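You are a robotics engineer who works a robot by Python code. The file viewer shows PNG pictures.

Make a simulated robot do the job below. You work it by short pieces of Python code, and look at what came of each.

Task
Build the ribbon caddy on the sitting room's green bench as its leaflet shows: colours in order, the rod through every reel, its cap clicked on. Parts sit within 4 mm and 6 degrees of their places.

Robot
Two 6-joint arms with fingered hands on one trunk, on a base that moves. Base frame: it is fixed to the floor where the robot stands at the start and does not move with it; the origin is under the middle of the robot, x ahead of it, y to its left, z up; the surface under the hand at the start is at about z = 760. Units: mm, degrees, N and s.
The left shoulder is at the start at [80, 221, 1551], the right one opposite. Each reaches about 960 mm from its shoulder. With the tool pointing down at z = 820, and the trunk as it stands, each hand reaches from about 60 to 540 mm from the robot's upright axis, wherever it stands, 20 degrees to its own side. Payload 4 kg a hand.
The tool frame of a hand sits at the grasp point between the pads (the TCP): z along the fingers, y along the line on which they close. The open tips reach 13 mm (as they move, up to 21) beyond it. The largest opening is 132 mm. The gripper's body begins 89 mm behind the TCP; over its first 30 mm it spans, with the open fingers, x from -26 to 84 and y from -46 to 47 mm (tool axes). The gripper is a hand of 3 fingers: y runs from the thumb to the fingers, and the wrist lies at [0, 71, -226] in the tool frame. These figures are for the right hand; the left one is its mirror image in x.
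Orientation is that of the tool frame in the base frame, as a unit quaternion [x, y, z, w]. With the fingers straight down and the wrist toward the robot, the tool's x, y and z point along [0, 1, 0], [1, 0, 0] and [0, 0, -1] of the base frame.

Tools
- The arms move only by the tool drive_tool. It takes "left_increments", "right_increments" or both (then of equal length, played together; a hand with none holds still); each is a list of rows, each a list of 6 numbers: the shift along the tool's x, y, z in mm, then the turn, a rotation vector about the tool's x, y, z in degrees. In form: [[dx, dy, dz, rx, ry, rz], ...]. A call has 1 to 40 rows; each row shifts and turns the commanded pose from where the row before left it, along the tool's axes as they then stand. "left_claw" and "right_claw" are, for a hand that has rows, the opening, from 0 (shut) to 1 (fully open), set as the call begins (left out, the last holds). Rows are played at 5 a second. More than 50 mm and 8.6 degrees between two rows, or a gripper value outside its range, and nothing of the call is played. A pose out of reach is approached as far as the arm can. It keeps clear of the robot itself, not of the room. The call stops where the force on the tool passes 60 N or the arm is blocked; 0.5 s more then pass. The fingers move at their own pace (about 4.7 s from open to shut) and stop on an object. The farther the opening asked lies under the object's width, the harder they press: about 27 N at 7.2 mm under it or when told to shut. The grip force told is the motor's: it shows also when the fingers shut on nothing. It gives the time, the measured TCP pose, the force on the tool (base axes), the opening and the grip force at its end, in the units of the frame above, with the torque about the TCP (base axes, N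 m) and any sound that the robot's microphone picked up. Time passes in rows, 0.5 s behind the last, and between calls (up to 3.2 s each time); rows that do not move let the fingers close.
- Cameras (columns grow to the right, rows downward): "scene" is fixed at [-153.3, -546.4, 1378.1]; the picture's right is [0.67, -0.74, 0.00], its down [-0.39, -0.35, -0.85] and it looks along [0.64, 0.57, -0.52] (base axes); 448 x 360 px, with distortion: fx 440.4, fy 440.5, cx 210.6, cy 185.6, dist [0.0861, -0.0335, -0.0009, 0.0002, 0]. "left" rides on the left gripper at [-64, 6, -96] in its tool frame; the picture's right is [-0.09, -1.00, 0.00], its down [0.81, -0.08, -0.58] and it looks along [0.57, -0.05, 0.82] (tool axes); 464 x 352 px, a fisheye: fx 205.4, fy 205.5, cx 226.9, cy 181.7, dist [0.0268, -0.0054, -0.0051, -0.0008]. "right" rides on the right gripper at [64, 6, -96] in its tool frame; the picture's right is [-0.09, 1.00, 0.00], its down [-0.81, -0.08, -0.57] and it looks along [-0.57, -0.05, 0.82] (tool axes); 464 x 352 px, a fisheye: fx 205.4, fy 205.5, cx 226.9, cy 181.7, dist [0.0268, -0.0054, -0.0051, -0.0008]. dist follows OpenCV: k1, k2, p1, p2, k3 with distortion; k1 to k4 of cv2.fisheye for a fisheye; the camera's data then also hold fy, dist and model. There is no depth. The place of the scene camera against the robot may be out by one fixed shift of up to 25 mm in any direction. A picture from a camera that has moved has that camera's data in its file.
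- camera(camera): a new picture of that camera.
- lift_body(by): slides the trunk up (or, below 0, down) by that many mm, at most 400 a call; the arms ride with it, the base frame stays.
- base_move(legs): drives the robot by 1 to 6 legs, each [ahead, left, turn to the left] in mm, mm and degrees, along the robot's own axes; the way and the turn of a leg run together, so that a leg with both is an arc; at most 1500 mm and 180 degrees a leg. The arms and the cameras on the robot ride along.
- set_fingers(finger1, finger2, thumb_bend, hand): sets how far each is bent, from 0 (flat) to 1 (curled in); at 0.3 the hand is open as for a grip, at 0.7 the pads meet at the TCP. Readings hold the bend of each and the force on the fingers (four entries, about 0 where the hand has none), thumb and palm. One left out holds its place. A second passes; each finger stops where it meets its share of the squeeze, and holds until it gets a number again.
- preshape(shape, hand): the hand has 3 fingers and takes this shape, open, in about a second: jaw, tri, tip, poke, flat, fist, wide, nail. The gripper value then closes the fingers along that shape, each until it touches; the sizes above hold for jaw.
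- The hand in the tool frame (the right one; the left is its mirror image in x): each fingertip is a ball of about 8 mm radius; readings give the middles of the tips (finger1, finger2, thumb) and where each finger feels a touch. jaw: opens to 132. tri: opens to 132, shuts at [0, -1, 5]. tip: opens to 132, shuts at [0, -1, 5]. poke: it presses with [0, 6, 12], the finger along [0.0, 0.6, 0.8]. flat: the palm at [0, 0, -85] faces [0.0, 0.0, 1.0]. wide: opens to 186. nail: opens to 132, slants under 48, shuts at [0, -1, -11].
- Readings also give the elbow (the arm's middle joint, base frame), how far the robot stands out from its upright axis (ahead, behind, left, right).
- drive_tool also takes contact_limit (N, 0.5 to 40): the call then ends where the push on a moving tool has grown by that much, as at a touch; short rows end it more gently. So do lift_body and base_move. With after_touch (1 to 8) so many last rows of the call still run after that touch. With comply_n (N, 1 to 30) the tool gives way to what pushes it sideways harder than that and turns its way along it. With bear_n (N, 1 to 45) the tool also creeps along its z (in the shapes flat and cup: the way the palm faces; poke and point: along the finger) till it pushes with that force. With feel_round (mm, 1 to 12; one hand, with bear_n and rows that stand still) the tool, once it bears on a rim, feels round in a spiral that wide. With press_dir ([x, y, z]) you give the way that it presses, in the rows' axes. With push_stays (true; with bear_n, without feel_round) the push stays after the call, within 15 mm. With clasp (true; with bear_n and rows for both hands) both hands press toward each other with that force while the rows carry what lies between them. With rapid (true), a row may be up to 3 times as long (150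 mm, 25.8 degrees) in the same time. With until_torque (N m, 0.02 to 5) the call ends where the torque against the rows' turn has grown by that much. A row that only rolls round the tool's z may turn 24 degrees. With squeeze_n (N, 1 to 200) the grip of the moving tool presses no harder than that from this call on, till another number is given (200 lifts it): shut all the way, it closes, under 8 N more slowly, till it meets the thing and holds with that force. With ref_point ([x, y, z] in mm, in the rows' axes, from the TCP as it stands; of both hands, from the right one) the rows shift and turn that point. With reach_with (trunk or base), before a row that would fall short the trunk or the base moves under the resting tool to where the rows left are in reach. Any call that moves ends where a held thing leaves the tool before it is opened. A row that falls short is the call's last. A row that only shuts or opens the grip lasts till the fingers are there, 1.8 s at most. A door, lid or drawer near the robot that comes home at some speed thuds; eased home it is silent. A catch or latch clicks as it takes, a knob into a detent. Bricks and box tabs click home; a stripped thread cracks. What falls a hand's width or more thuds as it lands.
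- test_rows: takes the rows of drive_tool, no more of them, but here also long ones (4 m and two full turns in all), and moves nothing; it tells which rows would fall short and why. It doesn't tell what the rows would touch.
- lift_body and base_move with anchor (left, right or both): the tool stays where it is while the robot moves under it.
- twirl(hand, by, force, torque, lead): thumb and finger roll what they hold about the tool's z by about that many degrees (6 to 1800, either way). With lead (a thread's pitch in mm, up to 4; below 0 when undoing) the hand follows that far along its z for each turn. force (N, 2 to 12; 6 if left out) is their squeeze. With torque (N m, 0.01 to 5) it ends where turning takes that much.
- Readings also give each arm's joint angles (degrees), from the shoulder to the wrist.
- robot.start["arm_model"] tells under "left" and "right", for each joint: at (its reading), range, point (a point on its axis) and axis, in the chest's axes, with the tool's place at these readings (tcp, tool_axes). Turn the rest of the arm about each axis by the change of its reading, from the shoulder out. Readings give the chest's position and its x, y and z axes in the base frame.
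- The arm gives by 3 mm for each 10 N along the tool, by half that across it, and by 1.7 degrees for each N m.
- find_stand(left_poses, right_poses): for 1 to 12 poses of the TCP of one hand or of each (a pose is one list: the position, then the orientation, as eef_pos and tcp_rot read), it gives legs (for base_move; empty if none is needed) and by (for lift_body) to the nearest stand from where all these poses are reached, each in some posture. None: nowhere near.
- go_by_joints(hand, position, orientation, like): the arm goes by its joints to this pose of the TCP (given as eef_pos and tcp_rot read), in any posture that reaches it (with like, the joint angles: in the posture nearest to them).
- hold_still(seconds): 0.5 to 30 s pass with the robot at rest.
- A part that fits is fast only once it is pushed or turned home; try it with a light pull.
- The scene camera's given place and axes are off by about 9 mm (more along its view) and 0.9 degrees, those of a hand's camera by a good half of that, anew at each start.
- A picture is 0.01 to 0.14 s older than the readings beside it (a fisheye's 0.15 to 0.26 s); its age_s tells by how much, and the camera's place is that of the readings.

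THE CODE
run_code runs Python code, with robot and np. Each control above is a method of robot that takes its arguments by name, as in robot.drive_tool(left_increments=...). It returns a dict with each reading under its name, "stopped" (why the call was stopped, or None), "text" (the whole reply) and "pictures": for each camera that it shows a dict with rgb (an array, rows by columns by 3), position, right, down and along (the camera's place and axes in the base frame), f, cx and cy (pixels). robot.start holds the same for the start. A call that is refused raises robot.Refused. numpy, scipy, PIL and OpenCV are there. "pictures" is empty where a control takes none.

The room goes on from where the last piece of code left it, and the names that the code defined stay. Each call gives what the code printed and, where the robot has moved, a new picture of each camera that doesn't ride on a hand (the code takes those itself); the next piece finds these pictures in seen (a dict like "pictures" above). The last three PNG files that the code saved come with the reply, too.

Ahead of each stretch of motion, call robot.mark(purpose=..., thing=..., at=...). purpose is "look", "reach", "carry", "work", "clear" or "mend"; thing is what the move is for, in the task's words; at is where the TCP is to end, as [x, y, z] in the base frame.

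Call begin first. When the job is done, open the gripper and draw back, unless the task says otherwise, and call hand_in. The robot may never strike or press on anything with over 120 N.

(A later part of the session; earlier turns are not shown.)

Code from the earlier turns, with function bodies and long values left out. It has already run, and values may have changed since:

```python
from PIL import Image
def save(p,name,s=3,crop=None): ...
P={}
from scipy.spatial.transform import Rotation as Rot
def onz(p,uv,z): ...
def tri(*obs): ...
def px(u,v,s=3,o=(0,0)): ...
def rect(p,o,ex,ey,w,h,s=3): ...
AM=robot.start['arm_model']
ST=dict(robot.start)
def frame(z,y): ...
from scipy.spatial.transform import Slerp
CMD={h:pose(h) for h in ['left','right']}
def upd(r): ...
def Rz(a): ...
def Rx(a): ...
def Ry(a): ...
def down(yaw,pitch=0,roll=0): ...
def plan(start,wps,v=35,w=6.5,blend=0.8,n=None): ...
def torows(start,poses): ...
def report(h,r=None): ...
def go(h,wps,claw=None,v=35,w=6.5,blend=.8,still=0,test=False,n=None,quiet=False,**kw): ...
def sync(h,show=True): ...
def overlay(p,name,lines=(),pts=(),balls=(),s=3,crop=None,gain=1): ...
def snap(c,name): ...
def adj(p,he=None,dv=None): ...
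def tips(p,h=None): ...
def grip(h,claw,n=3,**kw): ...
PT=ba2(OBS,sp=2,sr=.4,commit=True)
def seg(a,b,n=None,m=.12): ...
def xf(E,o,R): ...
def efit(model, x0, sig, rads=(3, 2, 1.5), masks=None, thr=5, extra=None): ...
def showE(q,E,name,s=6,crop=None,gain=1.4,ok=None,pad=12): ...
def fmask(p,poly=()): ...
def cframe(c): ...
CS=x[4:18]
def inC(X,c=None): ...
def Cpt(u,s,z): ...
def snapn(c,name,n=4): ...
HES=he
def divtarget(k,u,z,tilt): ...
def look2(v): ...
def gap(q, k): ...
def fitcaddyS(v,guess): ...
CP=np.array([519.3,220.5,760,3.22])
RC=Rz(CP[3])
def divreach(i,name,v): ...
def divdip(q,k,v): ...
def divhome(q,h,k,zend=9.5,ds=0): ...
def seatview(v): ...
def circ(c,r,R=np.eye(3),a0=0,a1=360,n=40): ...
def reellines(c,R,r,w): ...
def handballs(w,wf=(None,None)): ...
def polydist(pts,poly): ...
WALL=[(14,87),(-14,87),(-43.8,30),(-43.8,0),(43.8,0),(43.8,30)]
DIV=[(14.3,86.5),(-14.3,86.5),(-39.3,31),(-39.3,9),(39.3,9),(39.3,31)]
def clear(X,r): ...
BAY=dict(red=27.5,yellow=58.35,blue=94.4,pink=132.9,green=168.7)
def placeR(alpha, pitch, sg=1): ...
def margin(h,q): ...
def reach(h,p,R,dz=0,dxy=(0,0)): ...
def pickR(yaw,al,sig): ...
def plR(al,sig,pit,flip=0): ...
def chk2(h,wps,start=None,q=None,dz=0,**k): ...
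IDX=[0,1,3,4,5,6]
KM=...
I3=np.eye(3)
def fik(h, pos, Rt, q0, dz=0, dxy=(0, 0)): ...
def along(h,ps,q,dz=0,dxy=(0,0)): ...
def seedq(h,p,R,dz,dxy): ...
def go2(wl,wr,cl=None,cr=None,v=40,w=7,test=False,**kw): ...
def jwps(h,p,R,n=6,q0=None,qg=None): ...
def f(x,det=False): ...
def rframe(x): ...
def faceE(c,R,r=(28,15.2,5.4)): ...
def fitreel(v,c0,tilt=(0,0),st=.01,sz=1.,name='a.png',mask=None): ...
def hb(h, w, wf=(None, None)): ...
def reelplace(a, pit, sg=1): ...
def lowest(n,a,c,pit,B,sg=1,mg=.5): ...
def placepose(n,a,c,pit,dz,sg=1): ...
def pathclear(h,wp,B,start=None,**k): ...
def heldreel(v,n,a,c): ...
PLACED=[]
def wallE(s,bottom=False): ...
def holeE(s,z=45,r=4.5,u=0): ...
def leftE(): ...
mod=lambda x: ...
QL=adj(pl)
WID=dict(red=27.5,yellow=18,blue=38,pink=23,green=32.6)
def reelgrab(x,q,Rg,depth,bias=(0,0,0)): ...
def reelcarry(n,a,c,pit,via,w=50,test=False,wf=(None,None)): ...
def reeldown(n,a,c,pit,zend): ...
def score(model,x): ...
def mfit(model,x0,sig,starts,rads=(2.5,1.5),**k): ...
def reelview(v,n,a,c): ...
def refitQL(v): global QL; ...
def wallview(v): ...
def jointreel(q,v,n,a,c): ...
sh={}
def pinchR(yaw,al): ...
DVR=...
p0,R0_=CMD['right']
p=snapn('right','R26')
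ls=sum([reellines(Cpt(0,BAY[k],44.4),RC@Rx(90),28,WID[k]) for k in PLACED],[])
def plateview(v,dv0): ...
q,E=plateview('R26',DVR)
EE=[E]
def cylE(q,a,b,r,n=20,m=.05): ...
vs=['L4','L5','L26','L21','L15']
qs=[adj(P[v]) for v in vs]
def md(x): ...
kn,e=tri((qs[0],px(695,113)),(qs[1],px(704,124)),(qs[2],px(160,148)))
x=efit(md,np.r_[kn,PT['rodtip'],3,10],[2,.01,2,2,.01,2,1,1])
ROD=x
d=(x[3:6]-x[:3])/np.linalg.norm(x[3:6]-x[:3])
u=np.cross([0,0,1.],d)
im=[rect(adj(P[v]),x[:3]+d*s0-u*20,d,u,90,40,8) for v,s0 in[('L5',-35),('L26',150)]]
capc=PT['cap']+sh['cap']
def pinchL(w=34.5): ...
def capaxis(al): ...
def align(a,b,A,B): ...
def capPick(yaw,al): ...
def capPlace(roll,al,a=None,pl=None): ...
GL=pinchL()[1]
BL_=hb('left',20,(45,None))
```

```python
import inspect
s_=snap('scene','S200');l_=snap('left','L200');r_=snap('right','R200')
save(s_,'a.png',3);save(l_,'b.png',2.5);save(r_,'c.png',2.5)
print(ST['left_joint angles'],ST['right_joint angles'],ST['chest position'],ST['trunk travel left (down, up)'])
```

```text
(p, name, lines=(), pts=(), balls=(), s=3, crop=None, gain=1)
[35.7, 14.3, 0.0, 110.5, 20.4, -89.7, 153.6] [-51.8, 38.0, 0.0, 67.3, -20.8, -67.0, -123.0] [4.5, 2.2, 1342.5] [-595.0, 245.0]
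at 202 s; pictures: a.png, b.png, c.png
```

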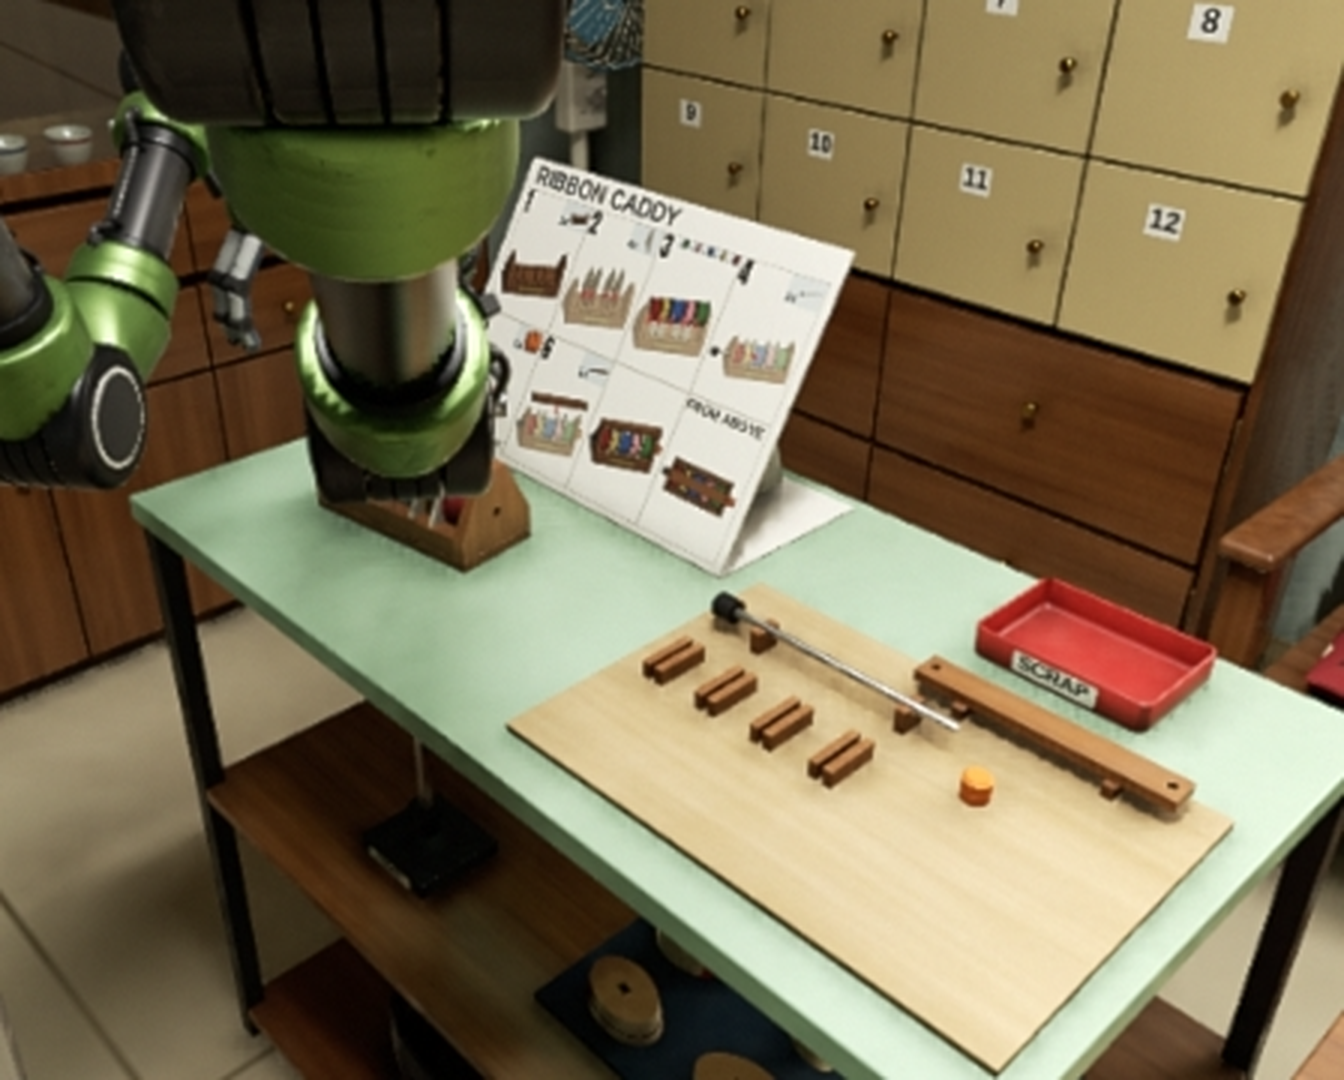

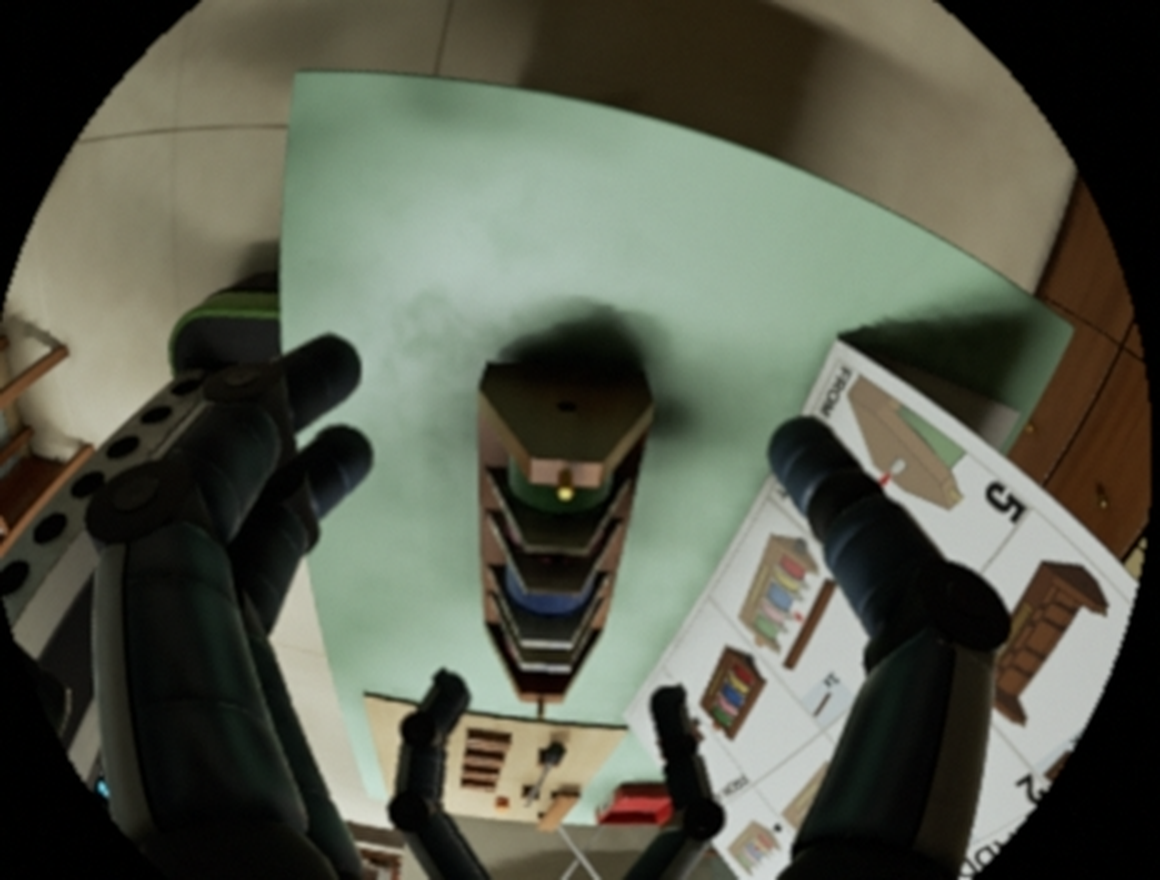

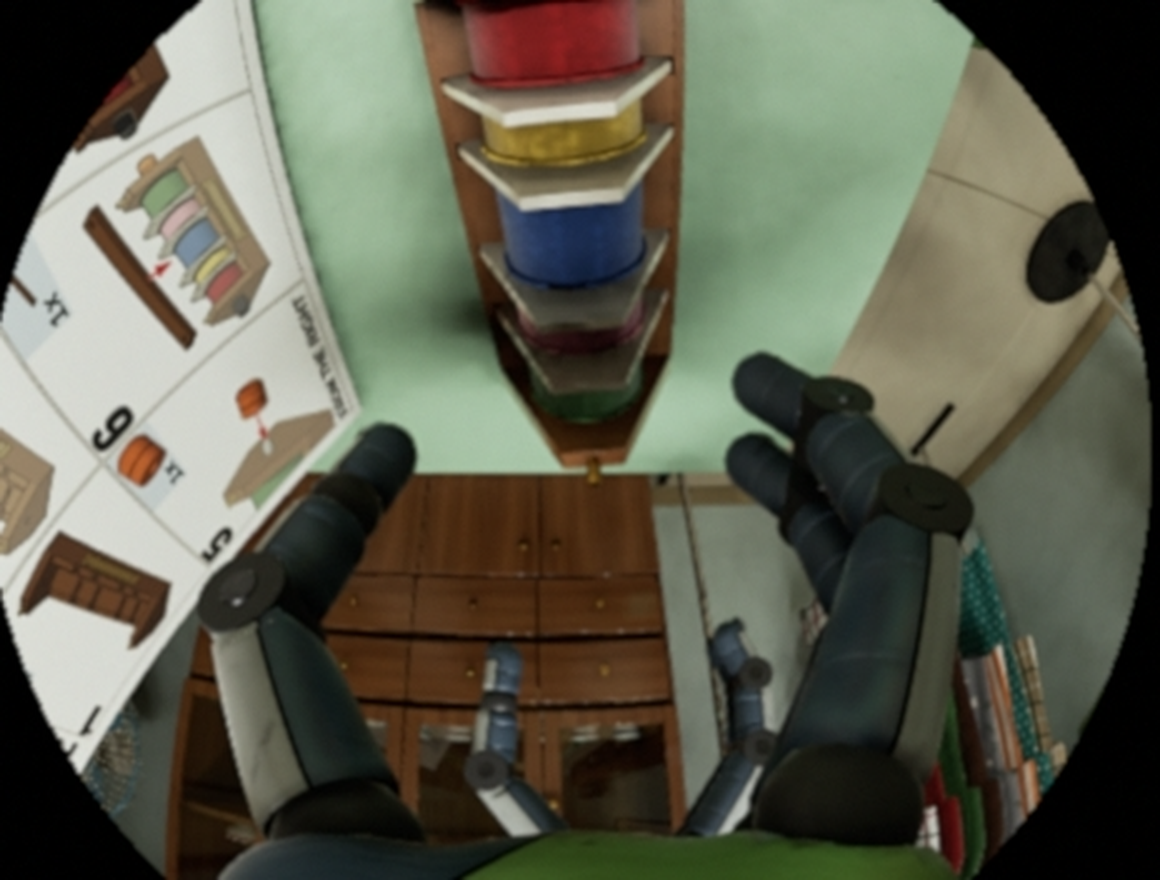

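```python
def armpts(h,q,dz=0):
    m=KM[h];C=np.array(ST['chest axes']).T;c=np.array(ST['chest position'])+[0,0,dz];x=np.array(q,float)[IDX]
    R=I3;t=np.zeros(3);Pp=[];th=np.radians(x-m['at'])
    for i in range(6):
        Pp.append(R@m['p'][i]+t);Ri=I3+np.sin(th[i])*m['K'][i]+(1-np.cos(th[i]))*m['K2'][i];t=t+R@(m['p'][i]-Ri@m['p'][i]);R=R@Ri
    Pp.append(R@m['tcp']+t)
    return np.array(Pp)@C.T+c, C@R@m['T']
for h in('left','right'):
    print(armpts(h,ST[h+'_joint angles'])[0],ST[h+'_elbow'])
    print([j['range'] for j in robot.start['arm_model'][h]['joints']] if 'joints' in robot.start['arm_model'][h] else robot.start['arm_model'][h].keys())
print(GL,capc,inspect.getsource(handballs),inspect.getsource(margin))
for al in (30,45,55):
  for yaw in (30,45,60,75,90,105,120):
    R=capPick(yaw,al);p=np.array([512,-270,778])-R@GL
    print(al,yaw,'z',R[:,2],'y',R[:,1],[ (round(float(seedq('left',p,R,dz,(0,0))[0]))) for dz in(0,40)],seedq('left',p,R,40,(0,0))[1])
```

```text
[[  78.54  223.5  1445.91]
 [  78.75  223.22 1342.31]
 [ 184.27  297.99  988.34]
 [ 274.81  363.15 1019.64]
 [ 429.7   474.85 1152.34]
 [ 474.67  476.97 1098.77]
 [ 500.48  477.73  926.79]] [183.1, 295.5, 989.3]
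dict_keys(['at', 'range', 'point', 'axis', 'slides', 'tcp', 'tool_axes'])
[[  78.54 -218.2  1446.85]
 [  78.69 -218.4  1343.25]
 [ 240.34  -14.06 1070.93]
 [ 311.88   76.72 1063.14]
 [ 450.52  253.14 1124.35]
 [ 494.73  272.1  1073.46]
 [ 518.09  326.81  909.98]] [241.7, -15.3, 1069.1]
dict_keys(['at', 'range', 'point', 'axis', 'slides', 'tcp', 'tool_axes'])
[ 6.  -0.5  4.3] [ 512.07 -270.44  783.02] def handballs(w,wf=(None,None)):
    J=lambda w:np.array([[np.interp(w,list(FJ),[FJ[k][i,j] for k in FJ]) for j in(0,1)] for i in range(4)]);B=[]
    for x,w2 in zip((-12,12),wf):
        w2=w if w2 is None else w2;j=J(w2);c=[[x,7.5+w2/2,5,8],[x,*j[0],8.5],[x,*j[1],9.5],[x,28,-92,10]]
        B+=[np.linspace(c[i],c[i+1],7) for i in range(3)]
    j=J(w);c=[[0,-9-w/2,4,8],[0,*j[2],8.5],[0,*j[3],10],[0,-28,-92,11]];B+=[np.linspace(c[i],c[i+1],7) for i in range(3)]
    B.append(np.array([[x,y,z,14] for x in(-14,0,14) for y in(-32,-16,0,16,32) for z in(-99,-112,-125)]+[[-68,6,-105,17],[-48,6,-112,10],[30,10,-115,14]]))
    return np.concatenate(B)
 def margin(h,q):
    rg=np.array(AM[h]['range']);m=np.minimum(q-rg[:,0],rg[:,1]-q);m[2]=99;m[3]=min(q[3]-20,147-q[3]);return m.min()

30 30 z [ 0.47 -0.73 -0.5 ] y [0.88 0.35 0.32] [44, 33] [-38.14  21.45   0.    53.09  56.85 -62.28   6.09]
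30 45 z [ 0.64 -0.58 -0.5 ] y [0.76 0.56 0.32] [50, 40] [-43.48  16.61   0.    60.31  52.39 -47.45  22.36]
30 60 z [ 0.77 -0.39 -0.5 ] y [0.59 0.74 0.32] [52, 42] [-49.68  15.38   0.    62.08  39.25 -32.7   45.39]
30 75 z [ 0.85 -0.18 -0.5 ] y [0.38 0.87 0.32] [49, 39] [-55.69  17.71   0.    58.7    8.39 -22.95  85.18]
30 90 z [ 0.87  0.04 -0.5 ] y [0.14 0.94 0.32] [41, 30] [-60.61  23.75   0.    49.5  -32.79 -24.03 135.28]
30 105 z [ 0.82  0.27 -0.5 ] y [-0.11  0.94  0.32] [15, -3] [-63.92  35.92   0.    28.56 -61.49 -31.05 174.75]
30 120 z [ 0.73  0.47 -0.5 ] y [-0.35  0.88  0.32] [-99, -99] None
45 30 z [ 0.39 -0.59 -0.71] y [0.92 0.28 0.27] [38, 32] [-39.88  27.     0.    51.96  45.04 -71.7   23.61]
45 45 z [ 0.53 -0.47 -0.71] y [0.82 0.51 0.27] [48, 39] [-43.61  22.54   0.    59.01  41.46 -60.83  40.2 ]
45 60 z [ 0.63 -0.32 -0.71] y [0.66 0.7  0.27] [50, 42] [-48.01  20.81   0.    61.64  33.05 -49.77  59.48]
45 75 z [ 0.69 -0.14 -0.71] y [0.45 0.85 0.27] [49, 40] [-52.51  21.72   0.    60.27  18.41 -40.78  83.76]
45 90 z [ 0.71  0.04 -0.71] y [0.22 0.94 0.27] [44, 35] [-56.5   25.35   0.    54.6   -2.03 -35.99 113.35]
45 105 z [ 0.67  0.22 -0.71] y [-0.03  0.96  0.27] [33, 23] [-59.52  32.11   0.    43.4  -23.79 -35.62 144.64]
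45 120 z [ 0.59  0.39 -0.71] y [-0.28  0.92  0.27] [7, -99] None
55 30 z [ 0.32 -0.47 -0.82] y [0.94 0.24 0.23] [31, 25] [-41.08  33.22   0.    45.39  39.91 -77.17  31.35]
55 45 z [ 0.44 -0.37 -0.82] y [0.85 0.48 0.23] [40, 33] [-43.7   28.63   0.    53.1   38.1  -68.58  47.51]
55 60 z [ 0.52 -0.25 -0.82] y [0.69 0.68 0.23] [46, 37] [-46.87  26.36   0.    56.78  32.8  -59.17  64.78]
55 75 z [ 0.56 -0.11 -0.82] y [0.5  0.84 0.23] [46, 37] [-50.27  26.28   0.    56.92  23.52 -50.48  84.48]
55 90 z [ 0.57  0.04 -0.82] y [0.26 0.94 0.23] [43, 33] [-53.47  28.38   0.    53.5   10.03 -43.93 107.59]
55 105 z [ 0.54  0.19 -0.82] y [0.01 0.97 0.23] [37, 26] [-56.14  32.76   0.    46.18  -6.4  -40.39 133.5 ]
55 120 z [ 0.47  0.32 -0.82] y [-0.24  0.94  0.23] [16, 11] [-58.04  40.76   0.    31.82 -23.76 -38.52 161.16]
at 202 s; pictures: none, as the robot has not moved
```

```python
print(AM['left']['range'])
for tilt in (0,15,30,45):
  for ph in (0,30,60,90,120,180,-90,-45):
    # tool z along -s, tilted down by tilt; tool y at angle ph from -u toward up
    z=np.array([0,-np.cos(np.radians(tilt)),-np.sin(np.radians(tilt))]);up=np.array([0,-np.sin(np.radians(tilt)),np.cos(np.radians(tilt))])
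    y=np.cos(np.radians(ph))*np.array([-1,0,0])+np.sin(np.radians(ph))*up
    R=RC@frame(z,y);p=Cpt(0,220,44.4);B=hb('left',18);X=p+B[:,:3]@R.T;ok=X[:,1]-B[:,3]<560
    print(tilt,ph,[round(float(seedq('left',p,R,dz,(0,0))[0])) for dz in(-250,-150,-50,40)],[round(float(seedq('left',p,R,dz,(0,200))[0])) for dz in(-250,-150,-50,40)],'clr',round((X[ok,2]-B[ok,3]).min()-760))
```

```text
[[-107.0, 107.0], [-66.0, 124.0], [0.0, 0.0], [2.0, 147.0], [-164.0, 164.0], [-115.0, 115.0], [-172.0, 172.0]]
0 0 [2, 0, -99, -99] [12, -5, 7, 9] clr -41
0 30 [9, 10, -99, -99] [22, 26, 9, -6] clr -28
0 60 [-3, 6, -7, -99] [5, 13, 22, 22] clr -6
0 90 [-17, -5, -99, -99] [-12, -3, 8, 21] clr -12
0 120 [-31, -13, -99, -99] [-27, -19, -6, -99] clr -6
0 180 [-47, -99, -99, -99] [-37, -38, -99, -99] clr 0
0 -90 [-15, -99, -99, -99] [8, -4, -99, -99] clr -5
0 -45 [10, -1, -99, -99] [20, 23, 13, -99] clr -25
15 0 [0, -1, 20, -99] [13, -3, 3, 21] clr -11
15 30 [8, 11, -5, -99] [16, 25, 13, -1] clr 1
15 60 [-5, 5, 18, -99] [-1, 10, 22, 31] clr 7
15 90 [-19, -7, 9, -99] [-18, -6, 7, 21] clr 1
15 120 [-32, -18, -1, -99] [-32, -22, -8, 8] clr 7
15 180 [-52, -99, -99, -99] [-38, -38, -28, -99] clr 24
15 -90 [-14, -99, -99, -99] [7, -1, -9, -99] clr 8
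15 -45 [9, 4, -99, -99] [17, 23, 19, 2] clr 4
30 0 [-2, 0, 16, 13] [13, -2, 1, 16] clr 21
30 30 [6, 10, -2, 0] [11, 22, 16, 5] clr 26
30 60 [-6, 5, 19, 16] [-6, 7, 22, 35] clr 19
30 90 [-20, -7, 8, 24] [-23, -9, 5, 19] clr 16
30 120 [-33, -20, -3, -99] [-38, -25, -10, 4] clr 19
30 180 [-54, -39, -99, -99] [-41, -40, -30, -13] clr 24
30 -90 [-15, -19, -99, -99] [5, 0, -4, -4] clr 16
30 -45 [7, 5, 6, -99] [14, 23, 22, 22] clr 16
45 0 [-5, 2, 15, 28] [11, -1, -2, 11] clr 23
45 30 [4, 8, -2, -5] [5, 20, 19, 11] clr 25
45 60 [-7, 6, 20, 21] [-11, 5, 21, 35] clr 20
45 90 [-20, -6, 8, 23] [-27, -12, 4, 18] clr 18
45 120 [-33, -20, -5, 11] [-42, -28, -13, 2] clr 20
45 180 [-56, -43, -24, -99] [-46, -42, -31, -17] clr 23
45 -90 [-16, -18, -14, -99] [1, -1, 0, 2] clr 20
45 -45 [4, 5, 9, 10] [12, 21, 25, 28] clr 18
at 202 s; pictures: none, as the robot has not moved
```

```python
def bodyballs(h,q,dz,w=60):
    Pp,R=armpts(h,q,dz);B=hb(h,w);out=[np.c_[Pp[-1]+B[:,:3]@R.T,B[:,3]]]
    for i,r in((1,60),(2,60),(3,52),(4,52)): out.append(np.c_[np.linspace(Pp[i],Pp[i+1],8),np.full(8,r)])
    return np.concatenate(out)
def armdist(ql,qr,dz):
    A=bodyballs('left',ql,dz);B=bodyballs('right',qr,dz);return (np.linalg.norm(A[:,None,:3]-B[None,:,:3],axis=2)-A[:,None,3]-B[None,:,3]).min()
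def sim2(pl,pr,ql,qr,dz,show=True):
    n=max(len(pl),len(pr));out=[]
    for i in range(n):
        ql,el=fik('left',*pl[min(i,len(pl)-1)],ql,dz);qr,er=fik('right',*pr[min(i,len(pr)-1)],qr,dz)
        out.append((el,er,margin('left',ql),margin('right',qr),armdist(ql,qr,dz),ql[5],qr[5]))
    out=np.array(out)
    if show:print(n,'err',out[:,:2].max(0),'margin',out[:,2:4].min(0),'dist',np.round(out[:,4]).astype(int),'j6',out[:,5:].max(0));print('  ',ql,qr)
    return ql,qr
dz=40;up=np.array([0,0,dz])
sl=(CMD['left'][0]+up,CMD['left'][1]);sr=(CMD['right'][0]+up,CMD['right'][1])
for yaw in(60,75):
  for park in([440,-470,950],[450,-520,950]):
    Rp=capPick(yaw,45);pp=np.array([512,-270,778])-Rp@GL
    pr=plan(sr,[([500,60,960],down(100,10)),([480,-250,955],down(10,20)),(park,down(-10,25))],45,7.5)
    pl=[sl]*6+plan(sl,[(pp+[0,40,130],Rp),(pp+[0,0,70],Rp)],40,7)+plan((pp+[0,0,70],Rp),[(pp,Rp)])
    ql,qr=sim2(pl,pr,ST['left_joint angles'],ST['right_joint angles'],dz)
for roll in(-30,-15,0,15,30):
    Rq=capPlace(roll,45);pq=Cpt(0,198.8+11.5,44.4)-Rq@GL
    pl2=plan((pp,Rp),[(pp+[0,0,80],Rp),(Cpt(-20,100,160),Slerp([0,1],Rot.from_matrix([Rp,Rq]))(.8).as_matrix()),(pq+[0,60,90],Rq),(pq+[0,50,0],Rq),(pq,Rq)])
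    print(roll,'z',Rq[:,2],'y',Rq[:,1],along('left',pl2,ql,dz),along('left',[(pq+[0,50,0],Rq)],along('left',pl2,ql,dz)[0],dz))
for pit in(30,35,40):
  for p2 in(-25,-15,0):
    pr2=plan(pr[-1],[([553,-85,880],down(-3,pit)),([553,-85,790],down(-3,pit))]);q,m=along('right',pr2,qr,dz)
    pr3=plan(pr2[-1],[([540,-85,860],down(-3,pit)),([480,-40,880],down(90,10)),(Cpt(0,-190,60),down(183,p2)),(Cpt(0,-170,48),down(183,p2)),(Cpt(0,-24,48),down(183,p2))]);print(pit,p2,q,round(m),along('right',pr3,q,dz))
```

```text
35 err [0.24 0.27] margin [ 18.35 -30.39] dist [ 94 102 112 123 135 148 156 156 152 140 127 118 114 113 106  94  81  71  63  59  58  51  41  36  37  47  60  70  88 109 119 124 134 145 151] j6 [-49.77 -68.58]
   [-48.01  20.81   0.    61.63  33.07 -49.77  59.45] [  36.68   10.81    0.    113.51   -9.85 -137.48  -33.19]
35 err [0.24 0.27] margin [ 18.35 -30.38] dist [ 94 102 112 123 135 148 156 156 152 141 128 119 115 114 107  95  82  72  65  61  60  53  43  37  40  51  62  72  92 119 131 141 149 159 165] j6 [-49.77 -68.58]
   [-48.01  20.81   0.    61.63  33.07 -49.77  59.45] [  41.02   16.16    0.    105.96  -10.77 -134.68  -37.78]
33 err [0.23 0.27] margin [ 18.35 -30.39] dist [ 94 102 112 123 135 148 155 152 143 126 110  97  90  86  72  59  45  30  19  13  13   4  -5  -9 -11  -5  14  43  75  93 107 116 121] j6 [-40.77 -68.58]
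   [-52.51  21.75   0.    60.21  18.45 -40.77  83.72] [  36.68   10.81    0.    113.51   -9.85 -137.48  -33.19]
33 err [0.23 0.27] margin [ 18.35 -30.38] dist [ 94 102 112 123 135 148 155 152 144 127 110  98  91  87  73  61  46  31  21  15  14   5  -3  -8  -8   0  20  50  73  94 116 131 135] j6 [-40.77 -68.58]
   [-52.51  21.75   0.    60.21  18.45 -40.77  83.72] [  41.02   16.16    0.    105.96  -10.77 -134.68  -37.78]
-30 z [ 0.35 -0.69 -0.63] y [-0.72  0.23 -0.66] (array([ 52.32,  22.63,   0.  ,  47.92,  84.74, -93.52,  94.43]), np.float64(16.267485084730197)) (array([ 55.63,  35.14,   0.  ,  26.44,  82.65, -95.55,  85.14]), np.float64(6.440055862016962))
-15 z [ 0.18 -0.7  -0.69] y [-0.86  0.23 -0.45] (array([ 49.84,  24.34,   0.  ,  50.21,  75.3 , -90.31, 109.24]), np.float64(16.66008014743015)) (array([ 53.22,  35.56,   0.  ,  31.05,  74.06, -91.28, 100.74]), np.float64(11.050215310564813))
0 z [-0.   -0.71 -0.71] y [-0.95  0.22 -0.22] (array([ 47.09,  28.46,   0.  ,  46.9 ,  65.61, -88.98, 121.76]), np.float64(15.067752609035566)) (array([ 50.51,  41.49,   0.  ,  23.54,  64.77, -87.56, 111.03]), np.float64(3.5407369705549847))
15 z [-0.18 -0.72 -0.67] y [-0.97  0.22  0.03] (array([ 44.34,  35.51,   0.  ,  36.39,  56.4 , -87.86, 131.08]), np.float64(-2.4127168214015455)) (array([ 47.77,  50.11,   0.  ,   9.35,  55.43, -83.3 , 119.08]), -99)
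30 z [-0.35 -0.73 -0.59] y [-0.93  0.22  0.28] (array([ 45.52,  63.23,   0.  ,  -7.75,  46.54, -81.15, 128.78]), -99) (array([ 45.23,  48.58,   0.  ,  15.17,  45.09, -87.08, 135.34]), -99)
30 -25 [ -17.96    9.55    0.     86.9     3.84 -105.81   21.69] -20 (array([ -55.32,   18.68,    0.  ,   68.12,  -61.3 ,  -54.75, -104.66]), np.float64(-11.86076321902516))
30 -15 [ -17.96    9.55    0.     86.9     3.84 -105.81   21.69] -20 (array([ -52.44,   21.79,    0.  ,   67.71,  -47.45,  -57.44, -115.68]), np.float64(-11.852783572434191))
30 0 [ -17.96    9.55    0.     86.9     3.84 -105.81   21.69] -20 (array([ -48.03,   28.46,    0.  ,   61.61,  -30.54,  -63.01, -127.46]), np.float64(-11.865154339300815))
35 -25 [ -18.92    6.64    0.     89.68    2.03 -101.     22.22] -20 (array([ -55.32,   18.68,    0.  ,   68.12,  -61.3 ,  -54.75, -104.66]), np.float64(-10.036892105769752))
35 -15 [ -18.92    6.64    0.     89.68    2.03 -101.     22.22] -20 (array([ -52.44,   21.79,    0.  ,   67.71,  -47.45,  -57.44, -115.68]), np.float64(-10.04597655846527))
35 0 [ -18.92    6.64    0.     89.68    2.03 -101.     22.22] -20 (array([ -48.03,   28.46,    0.  ,   61.62,  -30.54,  -63.01, -127.46]), np.float64(-10.026508805756379))
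40 -25 [-19.94   3.87   0.    91.86   0.14 -95.77  22.95] -20 (array([ -55.32,   18.68,    0.  ,   68.12,  -61.3 ,  -54.75, -104.66]), np.float64(-8.655852057287447))
40 -15 [-19.94   3.87   0.    91.86   0.14 -95.77  22.95] -20 (array([ -52.44,   21.79,    0.  ,   67.71,  -47.45,  -57.44, -115.68]), np.float64(-8.649734896382071))
40 0 [-19.94   3.87   0.    91.86   0.14 -95.77  22.95] -20 (array([ -48.03,   28.46,    0.  ,   61.61,  -30.54,  -63.01, -127.46]), np.float64(-8.63992773260965))
at 202 s; pictures: none, as the robot has not moved
```

```python
for dz in(0,40,80,100,120,140):
    print('dz',dz,'cap',[round(float(seedq('left',np.array([512,-270,778])-capPick(y,45)@GL,capPick(y,45),dz,(0,0))[0])) for y in(45,60)],
     'rod',[(pit,[round(float(seedq('right',np.array([553,-85,z]),down(-3,pit),dz,(0,0))[0])) for z in(790,830,860)]) for pit in(10,20,25,30)],
     'park',[round(float(seedq('right',np.array([x,-520,880]),down(-10,pit),dz,(0,0))[0])) for x in(480,540) for pit in(30,45)])
for pit in(10,20,25,30,35):
    print(pit,[round(float(((hb('right',w)[:,:3]-[0,-.5,4.5])@down(-3,pit)[2]-hb('right',w)[:,3]).min()+21),1) for w in(8,16,20,24,30)])
print(ROD,sh)
```

```text
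dz 0 cap [48, 50] rod [(10, [-12, -18, -23]), (20, [-6, -12, -16]), (25, [-2, -8, -13]), (30, [3, -4, -9])] park [-10, 3, -7, 6]
dz 40 cap [39, 42] rod [(10, [-5, -12, -17]), (20, [1, -6, -10]), (25, [5, -2, -6]), (30, [9, 3, -2])] park [-4, 10, -1, 12]
dz 80 cap [27, 31] rod [(10, [2, -5, -10]), (20, [8, 1, -4]), (25, [12, 5, 0]), (30, [16, 9, 4])] park [2, 17, 5, 19]
dz 100 cap [19, 23] rod [(10, [6, -2, -7]), (20, [11, 4, -1]), (25, [15, 8, 3]), (30, [19, 13, 8])] park [6, 20, 8, 22]
dz 120 cap [7, 13] rod [(10, [10, 2, -4]), (20, [15, 8, 3]), (25, [19, 12, 7]), (30, [23, 16, 11])] park [9, 23, 12, 25]
dz 140 cap [-99, -99] rod [(10, [15, 6, 0]), (20, [19, 11, 6]), (25, [23, 15, 10]), (30, [27, 19, 14])] park [12, 27, 15, 29]
10 [8.6, 7.9, 7.5, 7.2, 6.6]
20 [6.3, 4.9, 4.3, 3.6, 2.5]
25 [5.3, 3.6, 2.8, 1.9, 0.6]
30 [4.4, 2.4, 1.4, 0.4, -1.1]
35 [3.5, 1.2, 0.1, -1.1, -2.8]
[ 555.8   -25.21  785.44  540.73 -235.24  786.3     2.12   10.67] {'pink': array([ 7.4 , -0.94,  0.  ]), 'cap': array([ 6.97, -0.62,  0.  ]), 'h1': array([4.01, 1.43, 0.  ]), 'h2': array([7.08, 0.71, 0.  ]), 'knob': array([-0.08, -2.42,  0.  ]), 'rodtip': array([5.8 , 0.67, 0.  ])}
at 202 s; pictures: none, as the robot has not moved
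```

```python
dz=90;up=np.array([0,0,dz])
sl=(CMD['left'][0]+up,CMD['left'][1]);sr=(CMD['right'][0]+up,CMD['right'][1])
Rp=capPick(58,45);pp=np.array([512,-270,778])-Rp@GL
for park,Rk in(([520,-470,880],down(-15,38)),([520,-430,880],down(-15,38))):
  for dl in (8,10):
    wr=[([520,60,950],Ry(-22)@down(100)),([530,-230,890],Ry(-36)@down(20)),(park,Rk)]
    pr=plan(sr,wr,45,7.8)
    pl=[sl]*dl+plan(sl,[(pp+[-15,60,95],Rp)],42,7)+plan((pp+[-15,60,95],Rp),[(pp,Rp)])
    print(len(pr));ql,qr=sim2(pl,pr,ST['left_joint angles'],ST['right_joint angles'],dz)
```

```text
29
37 err [0.21 0.29] margin [18.35  0.52] dist [ 93  98 104 110 116 120 124 130 134 136 134 135 138 134 134 135 137 138 140 144 136 124 121 127 139 154 169 170 158 146 140 136 124 109  99  95  94] j6 [-42.51 -67.91]
   [-47.4   24.63   0.    46.86  40.79 -42.51  47.51] [  32.5     7.21    0.     94.87   -0.56 -104.11  -17.63]
29
39 err [0.21 0.29] margin [18.35  0.52] dist [ 93  98 104 110 116 120 124 130 137 146 153 162 175 188 198 197 197 198 197 198 200 193 188 190 198 209 220 211 195 175 158 146 140 136 124 109  99  95  94] j6 [-42.51 -67.91]
   [-47.4   24.63   0.    46.86  40.79 -42.51  47.51] [  32.5     7.21    0.     94.87   -0.56 -104.11  -17.63]
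28
37 err [0.21 0.27] margin [18.35  0.53] dist [ 93  98 104 110 116 120 124 130 134 137 134 136 139 136 136 137 138 139 142 146 137 126 123 129 142 156 162 153 134 114 103  97  84  69  61  60  60] j6 [-42.51 -67.91]
   [-47.4   24.63   0.    46.86  40.79 -42.51  47.51] [  27.74    4.16    0.     98.6    -0.39 -104.82  -12.84]
28
39 err [0.21 0.27] margin [18.35  0.53] dist [ 93  98 104 110 116 120 124 130 137 146 153 163 177 190 200 198 199 200 199 200 202 195 189 192 201 210 213 201 176 153 134 114 103  97  84  69  61  60  60] j6 [-42.51 -67.91]
   [-47.4   24.63   0.    46.86  40.79 -42.51  47.51] [  27.74    4.16    0.     98.6    -0.39 -104.82  -12.84]
at 202 s; pictures: none, as the robot has not moved
```

```python
def play2(pl,pr,cl=None,cr=None,test=False,**kw):
    n=max(len(pl),len(pr));rl=torows(CMD['left'],pl)+[[0.]*6]*(n-len(pl));rr=torows(CMD['right'],pr)+[[0.]*6]*(n-len(pr))
    tx=robot.test_rows(left_increments=rl,right_increments=rr)['text']
    if test:print(n,tx);return
    if 'fall short' in tx: raise Exception(tx)
    if cl is not None:kw['left_claw']=float(cl)
    if cr is not None:kw['right_claw']=float(cr)
    r=upd(robot.drive_tool(left_increments=rl,right_increments=rr,**kw));CMD['left']=pl[-1];CMD['right']=pr[-1];report('left');report('right',r)
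    if r['stopped'] or 'out of reach' in r['text']: sync('left');sync('right')
    return r
wr=[([520,60,945],Ry(-26)@down(100)),([540,-230,880],Ry(-43)@down(20)),([525,-470,875],down(-15,40))]
pr=plan(sr,wr,45,7.8);pl=[sl]*9+plan(sl,[(pp+[-15,60,85],Rp)],42,7)
sim2(pl,pr,ST['left_joint angles'],ST['right_joint angles'],dz)
q_,m_=along('right',pr,ST['right_joint angles'],dz);assert m_>4
robot.mark(purpose='reach',thing='cap',at=[float(x) for x in pp])
r=upd(robot.lift_body(by=90));print(ST['chest position'],r['stopped']);sync('left');sync('right');print(CMD['left'][0],CMD['right'][0])
pr=plan(CMD['right'],wr,45,7.8);pl=[CMD['left']]*9+plan(CMD['left'],[(pp+[-15,60,85],Rp)],42,7)
r=play2(pl,pr,30/132,24/132);print(ST['chest position'])
save(snapn('left','K1'),'a.png',3);save(snapn('right','K1r'),'b.png',2)
```

```text
32 err [0.22 0.29] margin [18.35  4.69] dist [ 94  98 104 110 114 116 120 125 131 135 137 144 154 167 168 167 168 167 167 167 170 159 154 157 166 179 193 191 177 160 147 141] j6 [-59.56 -67.8 ]
   [-43.65  10.62   0.    81.91  32.72 -61.68  59.6 ] [  32.45    6.62    0.     94.26    0.06 -101.    -17.44]
[2.8, 2.3, 1432.9] None
sync [0.88 0.14 1.58] [ 0.14 -0.07  0.03] rms 0.2519576206416535
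sync [ 0.77 -0.4   0.48] [ 0.03 -0.08 -0.17] rms 0.2396554030046328
[ 503.58  477.84 1015.28] [520.07 327.5  998.38]
left t 211.1 pos [ 497.1 -213.   871.5] err [ 0.11 -0.88  1.41] rerr [ 0.15  0.13 -0.23] F [0.5, 0.2, -0.1] T [0.01, -0.01, 0.02] w 30.2 g 0.1 ff [0.0, 0.1, 0.0, 0.1, 0.0, 0.2] stop None
right t 211.1 pos [ 524.7 -469.6  875.8] err [-0.3  0.4  0.8] rerr [-0.07 -0.12  0.19] F [0.0, 0.3, 0.7] T [0.04, 0.01, 0.01] w 23.5 g 0.0 ff [0.0, 0.1, 0.0, 0.1, 0.0, 0.1] stop None
   > left joints allow a turn about the tool's z of: [270.0, -70.0]
   > right joints allow a turn about the tool's z of: [190.0, -140.0]
[3.7, -1.6, 1433.4]
at 211 s; pictures: scene, a.png, b.png
```

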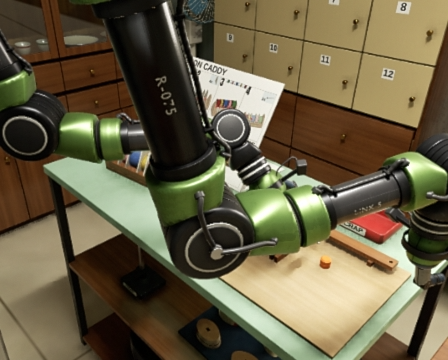

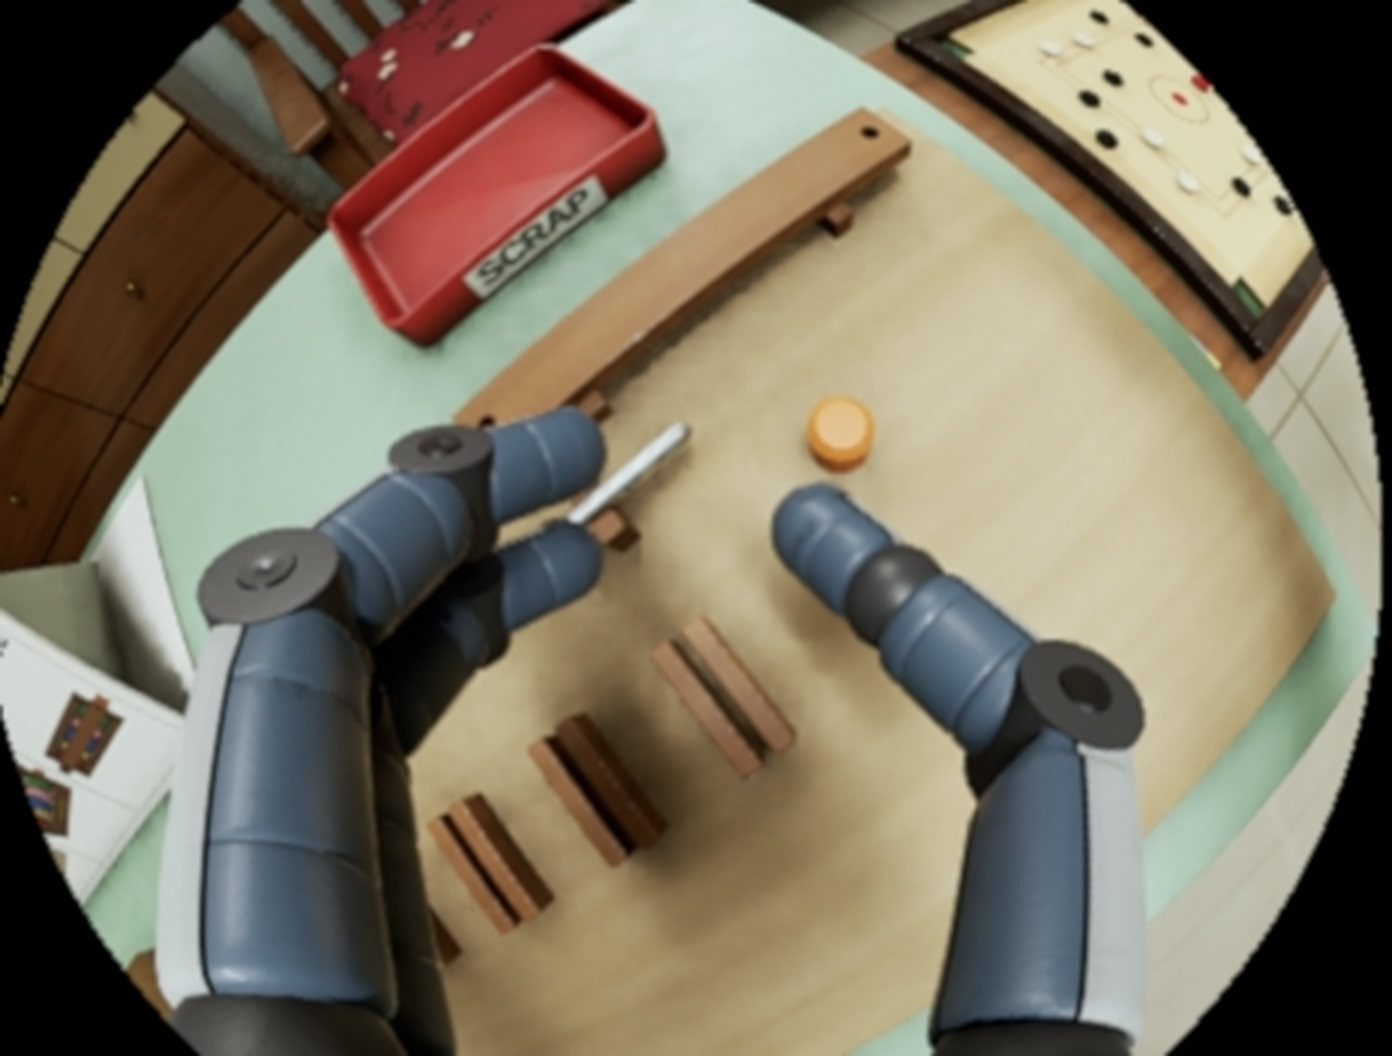

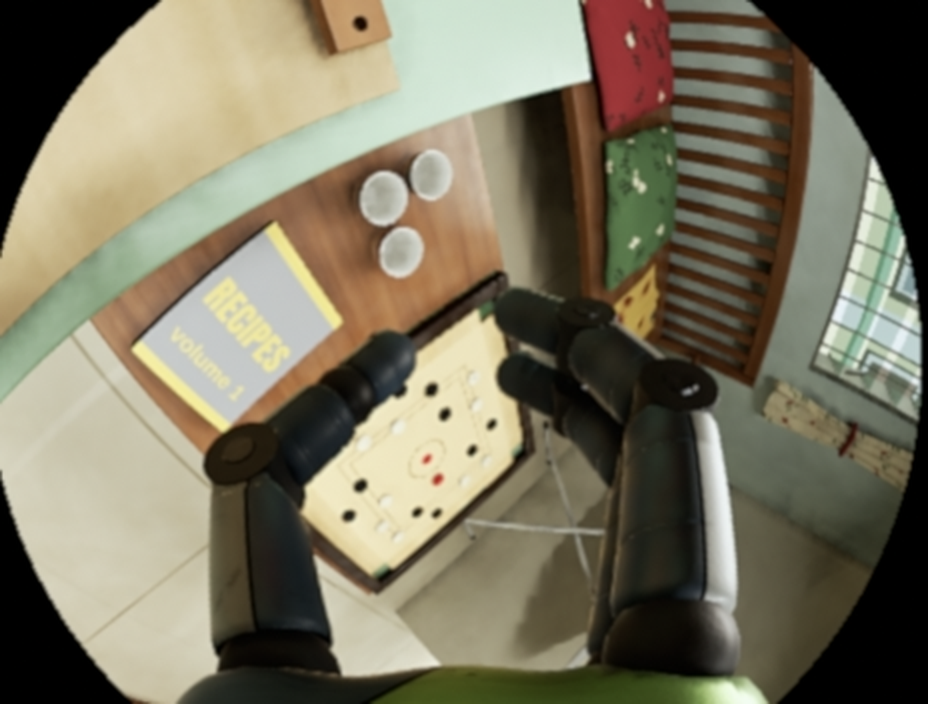

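```python
q=adj(P['K1']);t=np.linspace(0,2*np.pi,30)
def capl(c,R=np.eye(3)): return [c+np.c_[r*np.cos(t),r*np.sin(t),0*t+z]@R.T for r,z in((10.5,-17),(10.5,-2.5),(8,0))]
c0=onz(q,px(843,423,3),783);print(c0)
a=overlay(q,None,s=14,crop=(255,120,305,170));b=overlay(q,None,lines=capl(c0),s=14,crop=(255,120,305,170));Image.fromarray(np.hstack([a,b])).save('a.png')
s_=snapn('scene','S211');save(s_,'b.png',14,crop=(305,245,345,280))
print(onz(q,px(870,132,3),789),onz(q,px(686,430,3),787))
print([k for k in P if P[k]['cam']!='scene'])
```

```text
[ 511.94 -270.49  783.  ]
[ 587.91 -368.96  789.  ] [ 544.96 -231.87  787.  ]
['left0', 'right0', 'L1', 'L2', 'L3', 'L4', 'L5', 'L6', 'L7', 'L8', 'L8b', 'L9', 'L10', 'L11', 'L12', 'L13', 'L14', 'L15', 'L16', 'L17', 'L18', 'L19', 'L20', 'L21', 'L22', 'L23', 'L24', 'L25', 'L26', 'R26', 'L27', 'L28', 'L29', 'L30', 'R1', 'R2', 'L31', 'R3', 'R4', 'R5', 'R6', 'LR6', 'R7', 'LR7', 'LR8', 'R8', 'R9', 'R10', 'LR10', 'R11', 'LR11', 'R12', 'R13', 'R14', 'LR14', 'R15', 'LR15', 'R16', 'LR16', 'R17', 'R18', 'R18b', 'R19', 'LR19', 'R20', 'LR20', 'R21', 'R22', 'R23', 'R24', 'LR24', 'R25', 'LR25', 'LR26', 'L200', 'R200', 'K1', 'K1r']
at 211 s; pictures: a.png, b.png
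```

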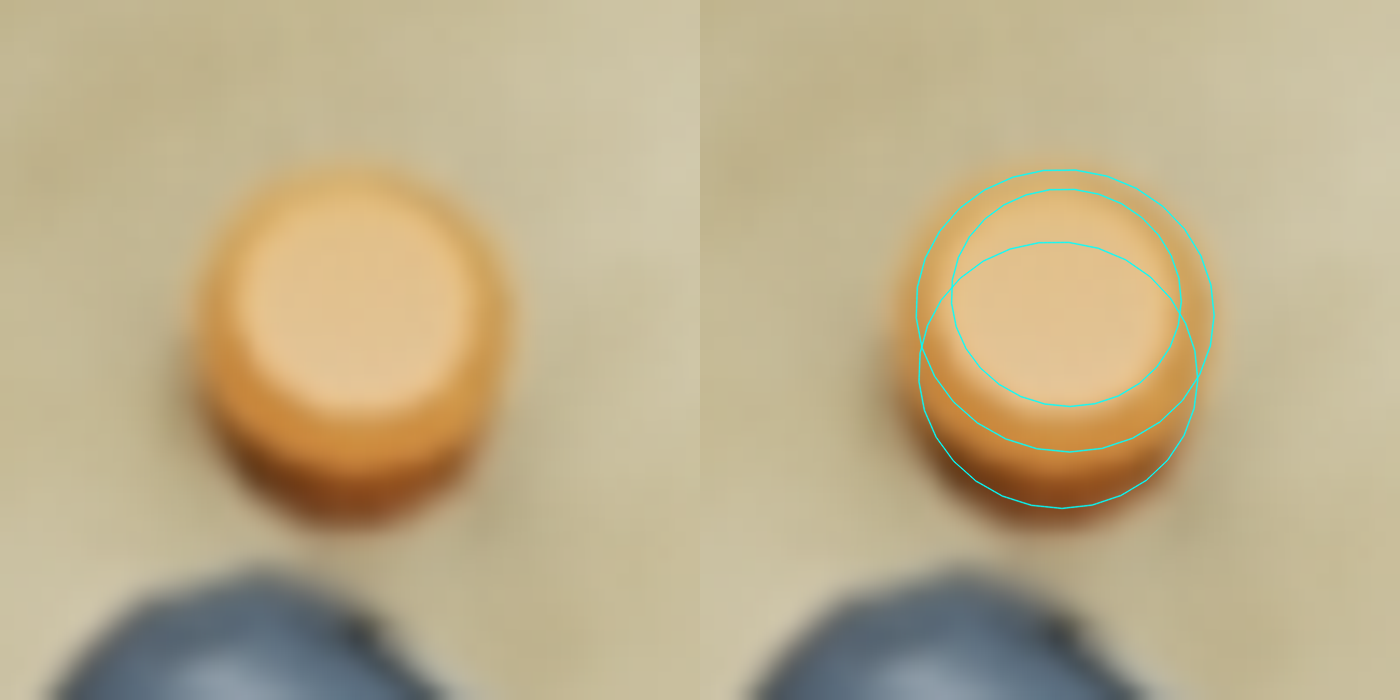

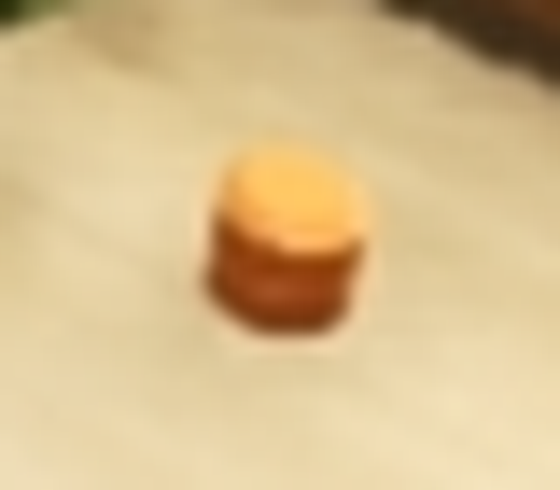

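```python
save(P['R200'],'a.png',12,crop=(35,140,125,205))
import os;print(sorted(os.listdir('.'))[:80])
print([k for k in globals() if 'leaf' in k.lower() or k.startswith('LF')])
```

```text
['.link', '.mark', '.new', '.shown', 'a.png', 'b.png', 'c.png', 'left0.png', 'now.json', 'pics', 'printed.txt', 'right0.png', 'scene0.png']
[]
at 211 s; pictures: a.png
```

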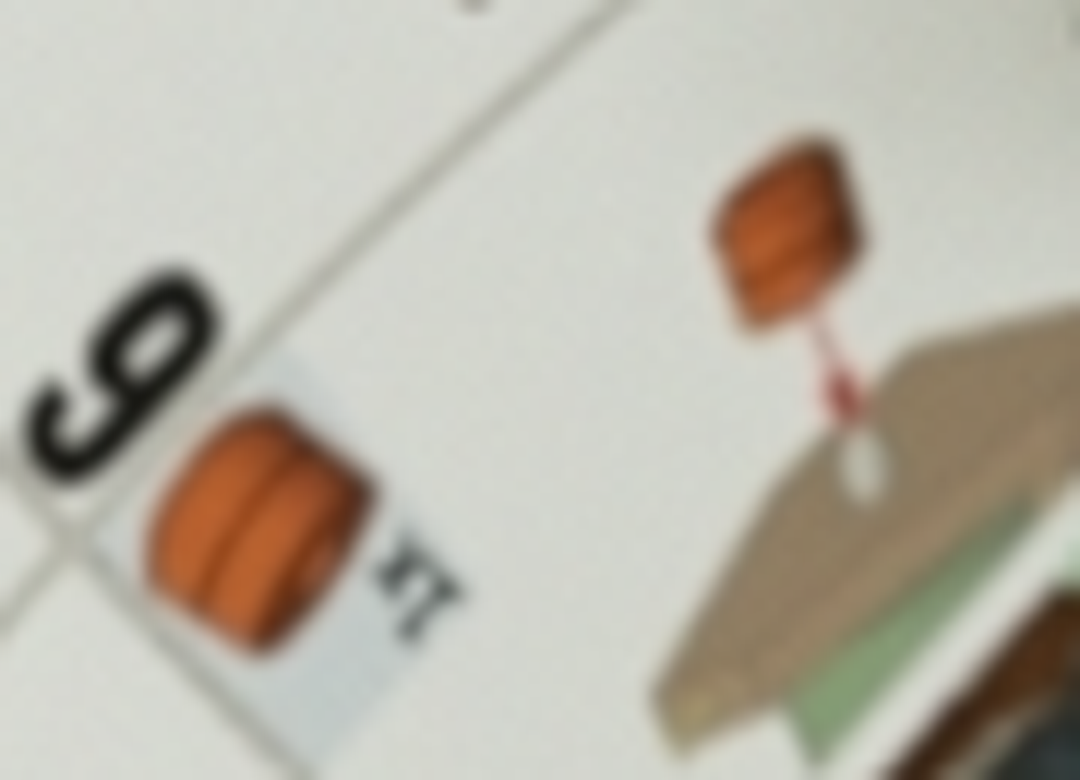

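```python
c0=onz(q,px(355,300,14,(255,120)),783);print(c0)
pp=np.r_[c0[:2],778]-Rp@GL
r=go('left',[(pp+[0,0,24],Rp)],v=25)
q2=adj(snapn('left','K2')); overlay(q2,'a.png',lines=capl(c0),balls=tips(q2) if False else (),s=8,crop=(160,130,310,240))
```

```text
[ 512.25 -269.73  783.  ]
left t 212.8 pos [ 510.4 -270.9  809.1] err [-1.84  0.95  0.01] rerr [ 0.1   0.04 -0.22] F [0.3, -0.3, -0.6] T [0.0, 0.04, 0.0] w 30.2 g 0.1 ff [0.0, 0.1, 0.1, 0.0, 0.0, 0.0] stop None
   > left joints allow a turn about the tool's z of: [280.0, -50.0]
at 213 s; pictures: scene, a.png
```

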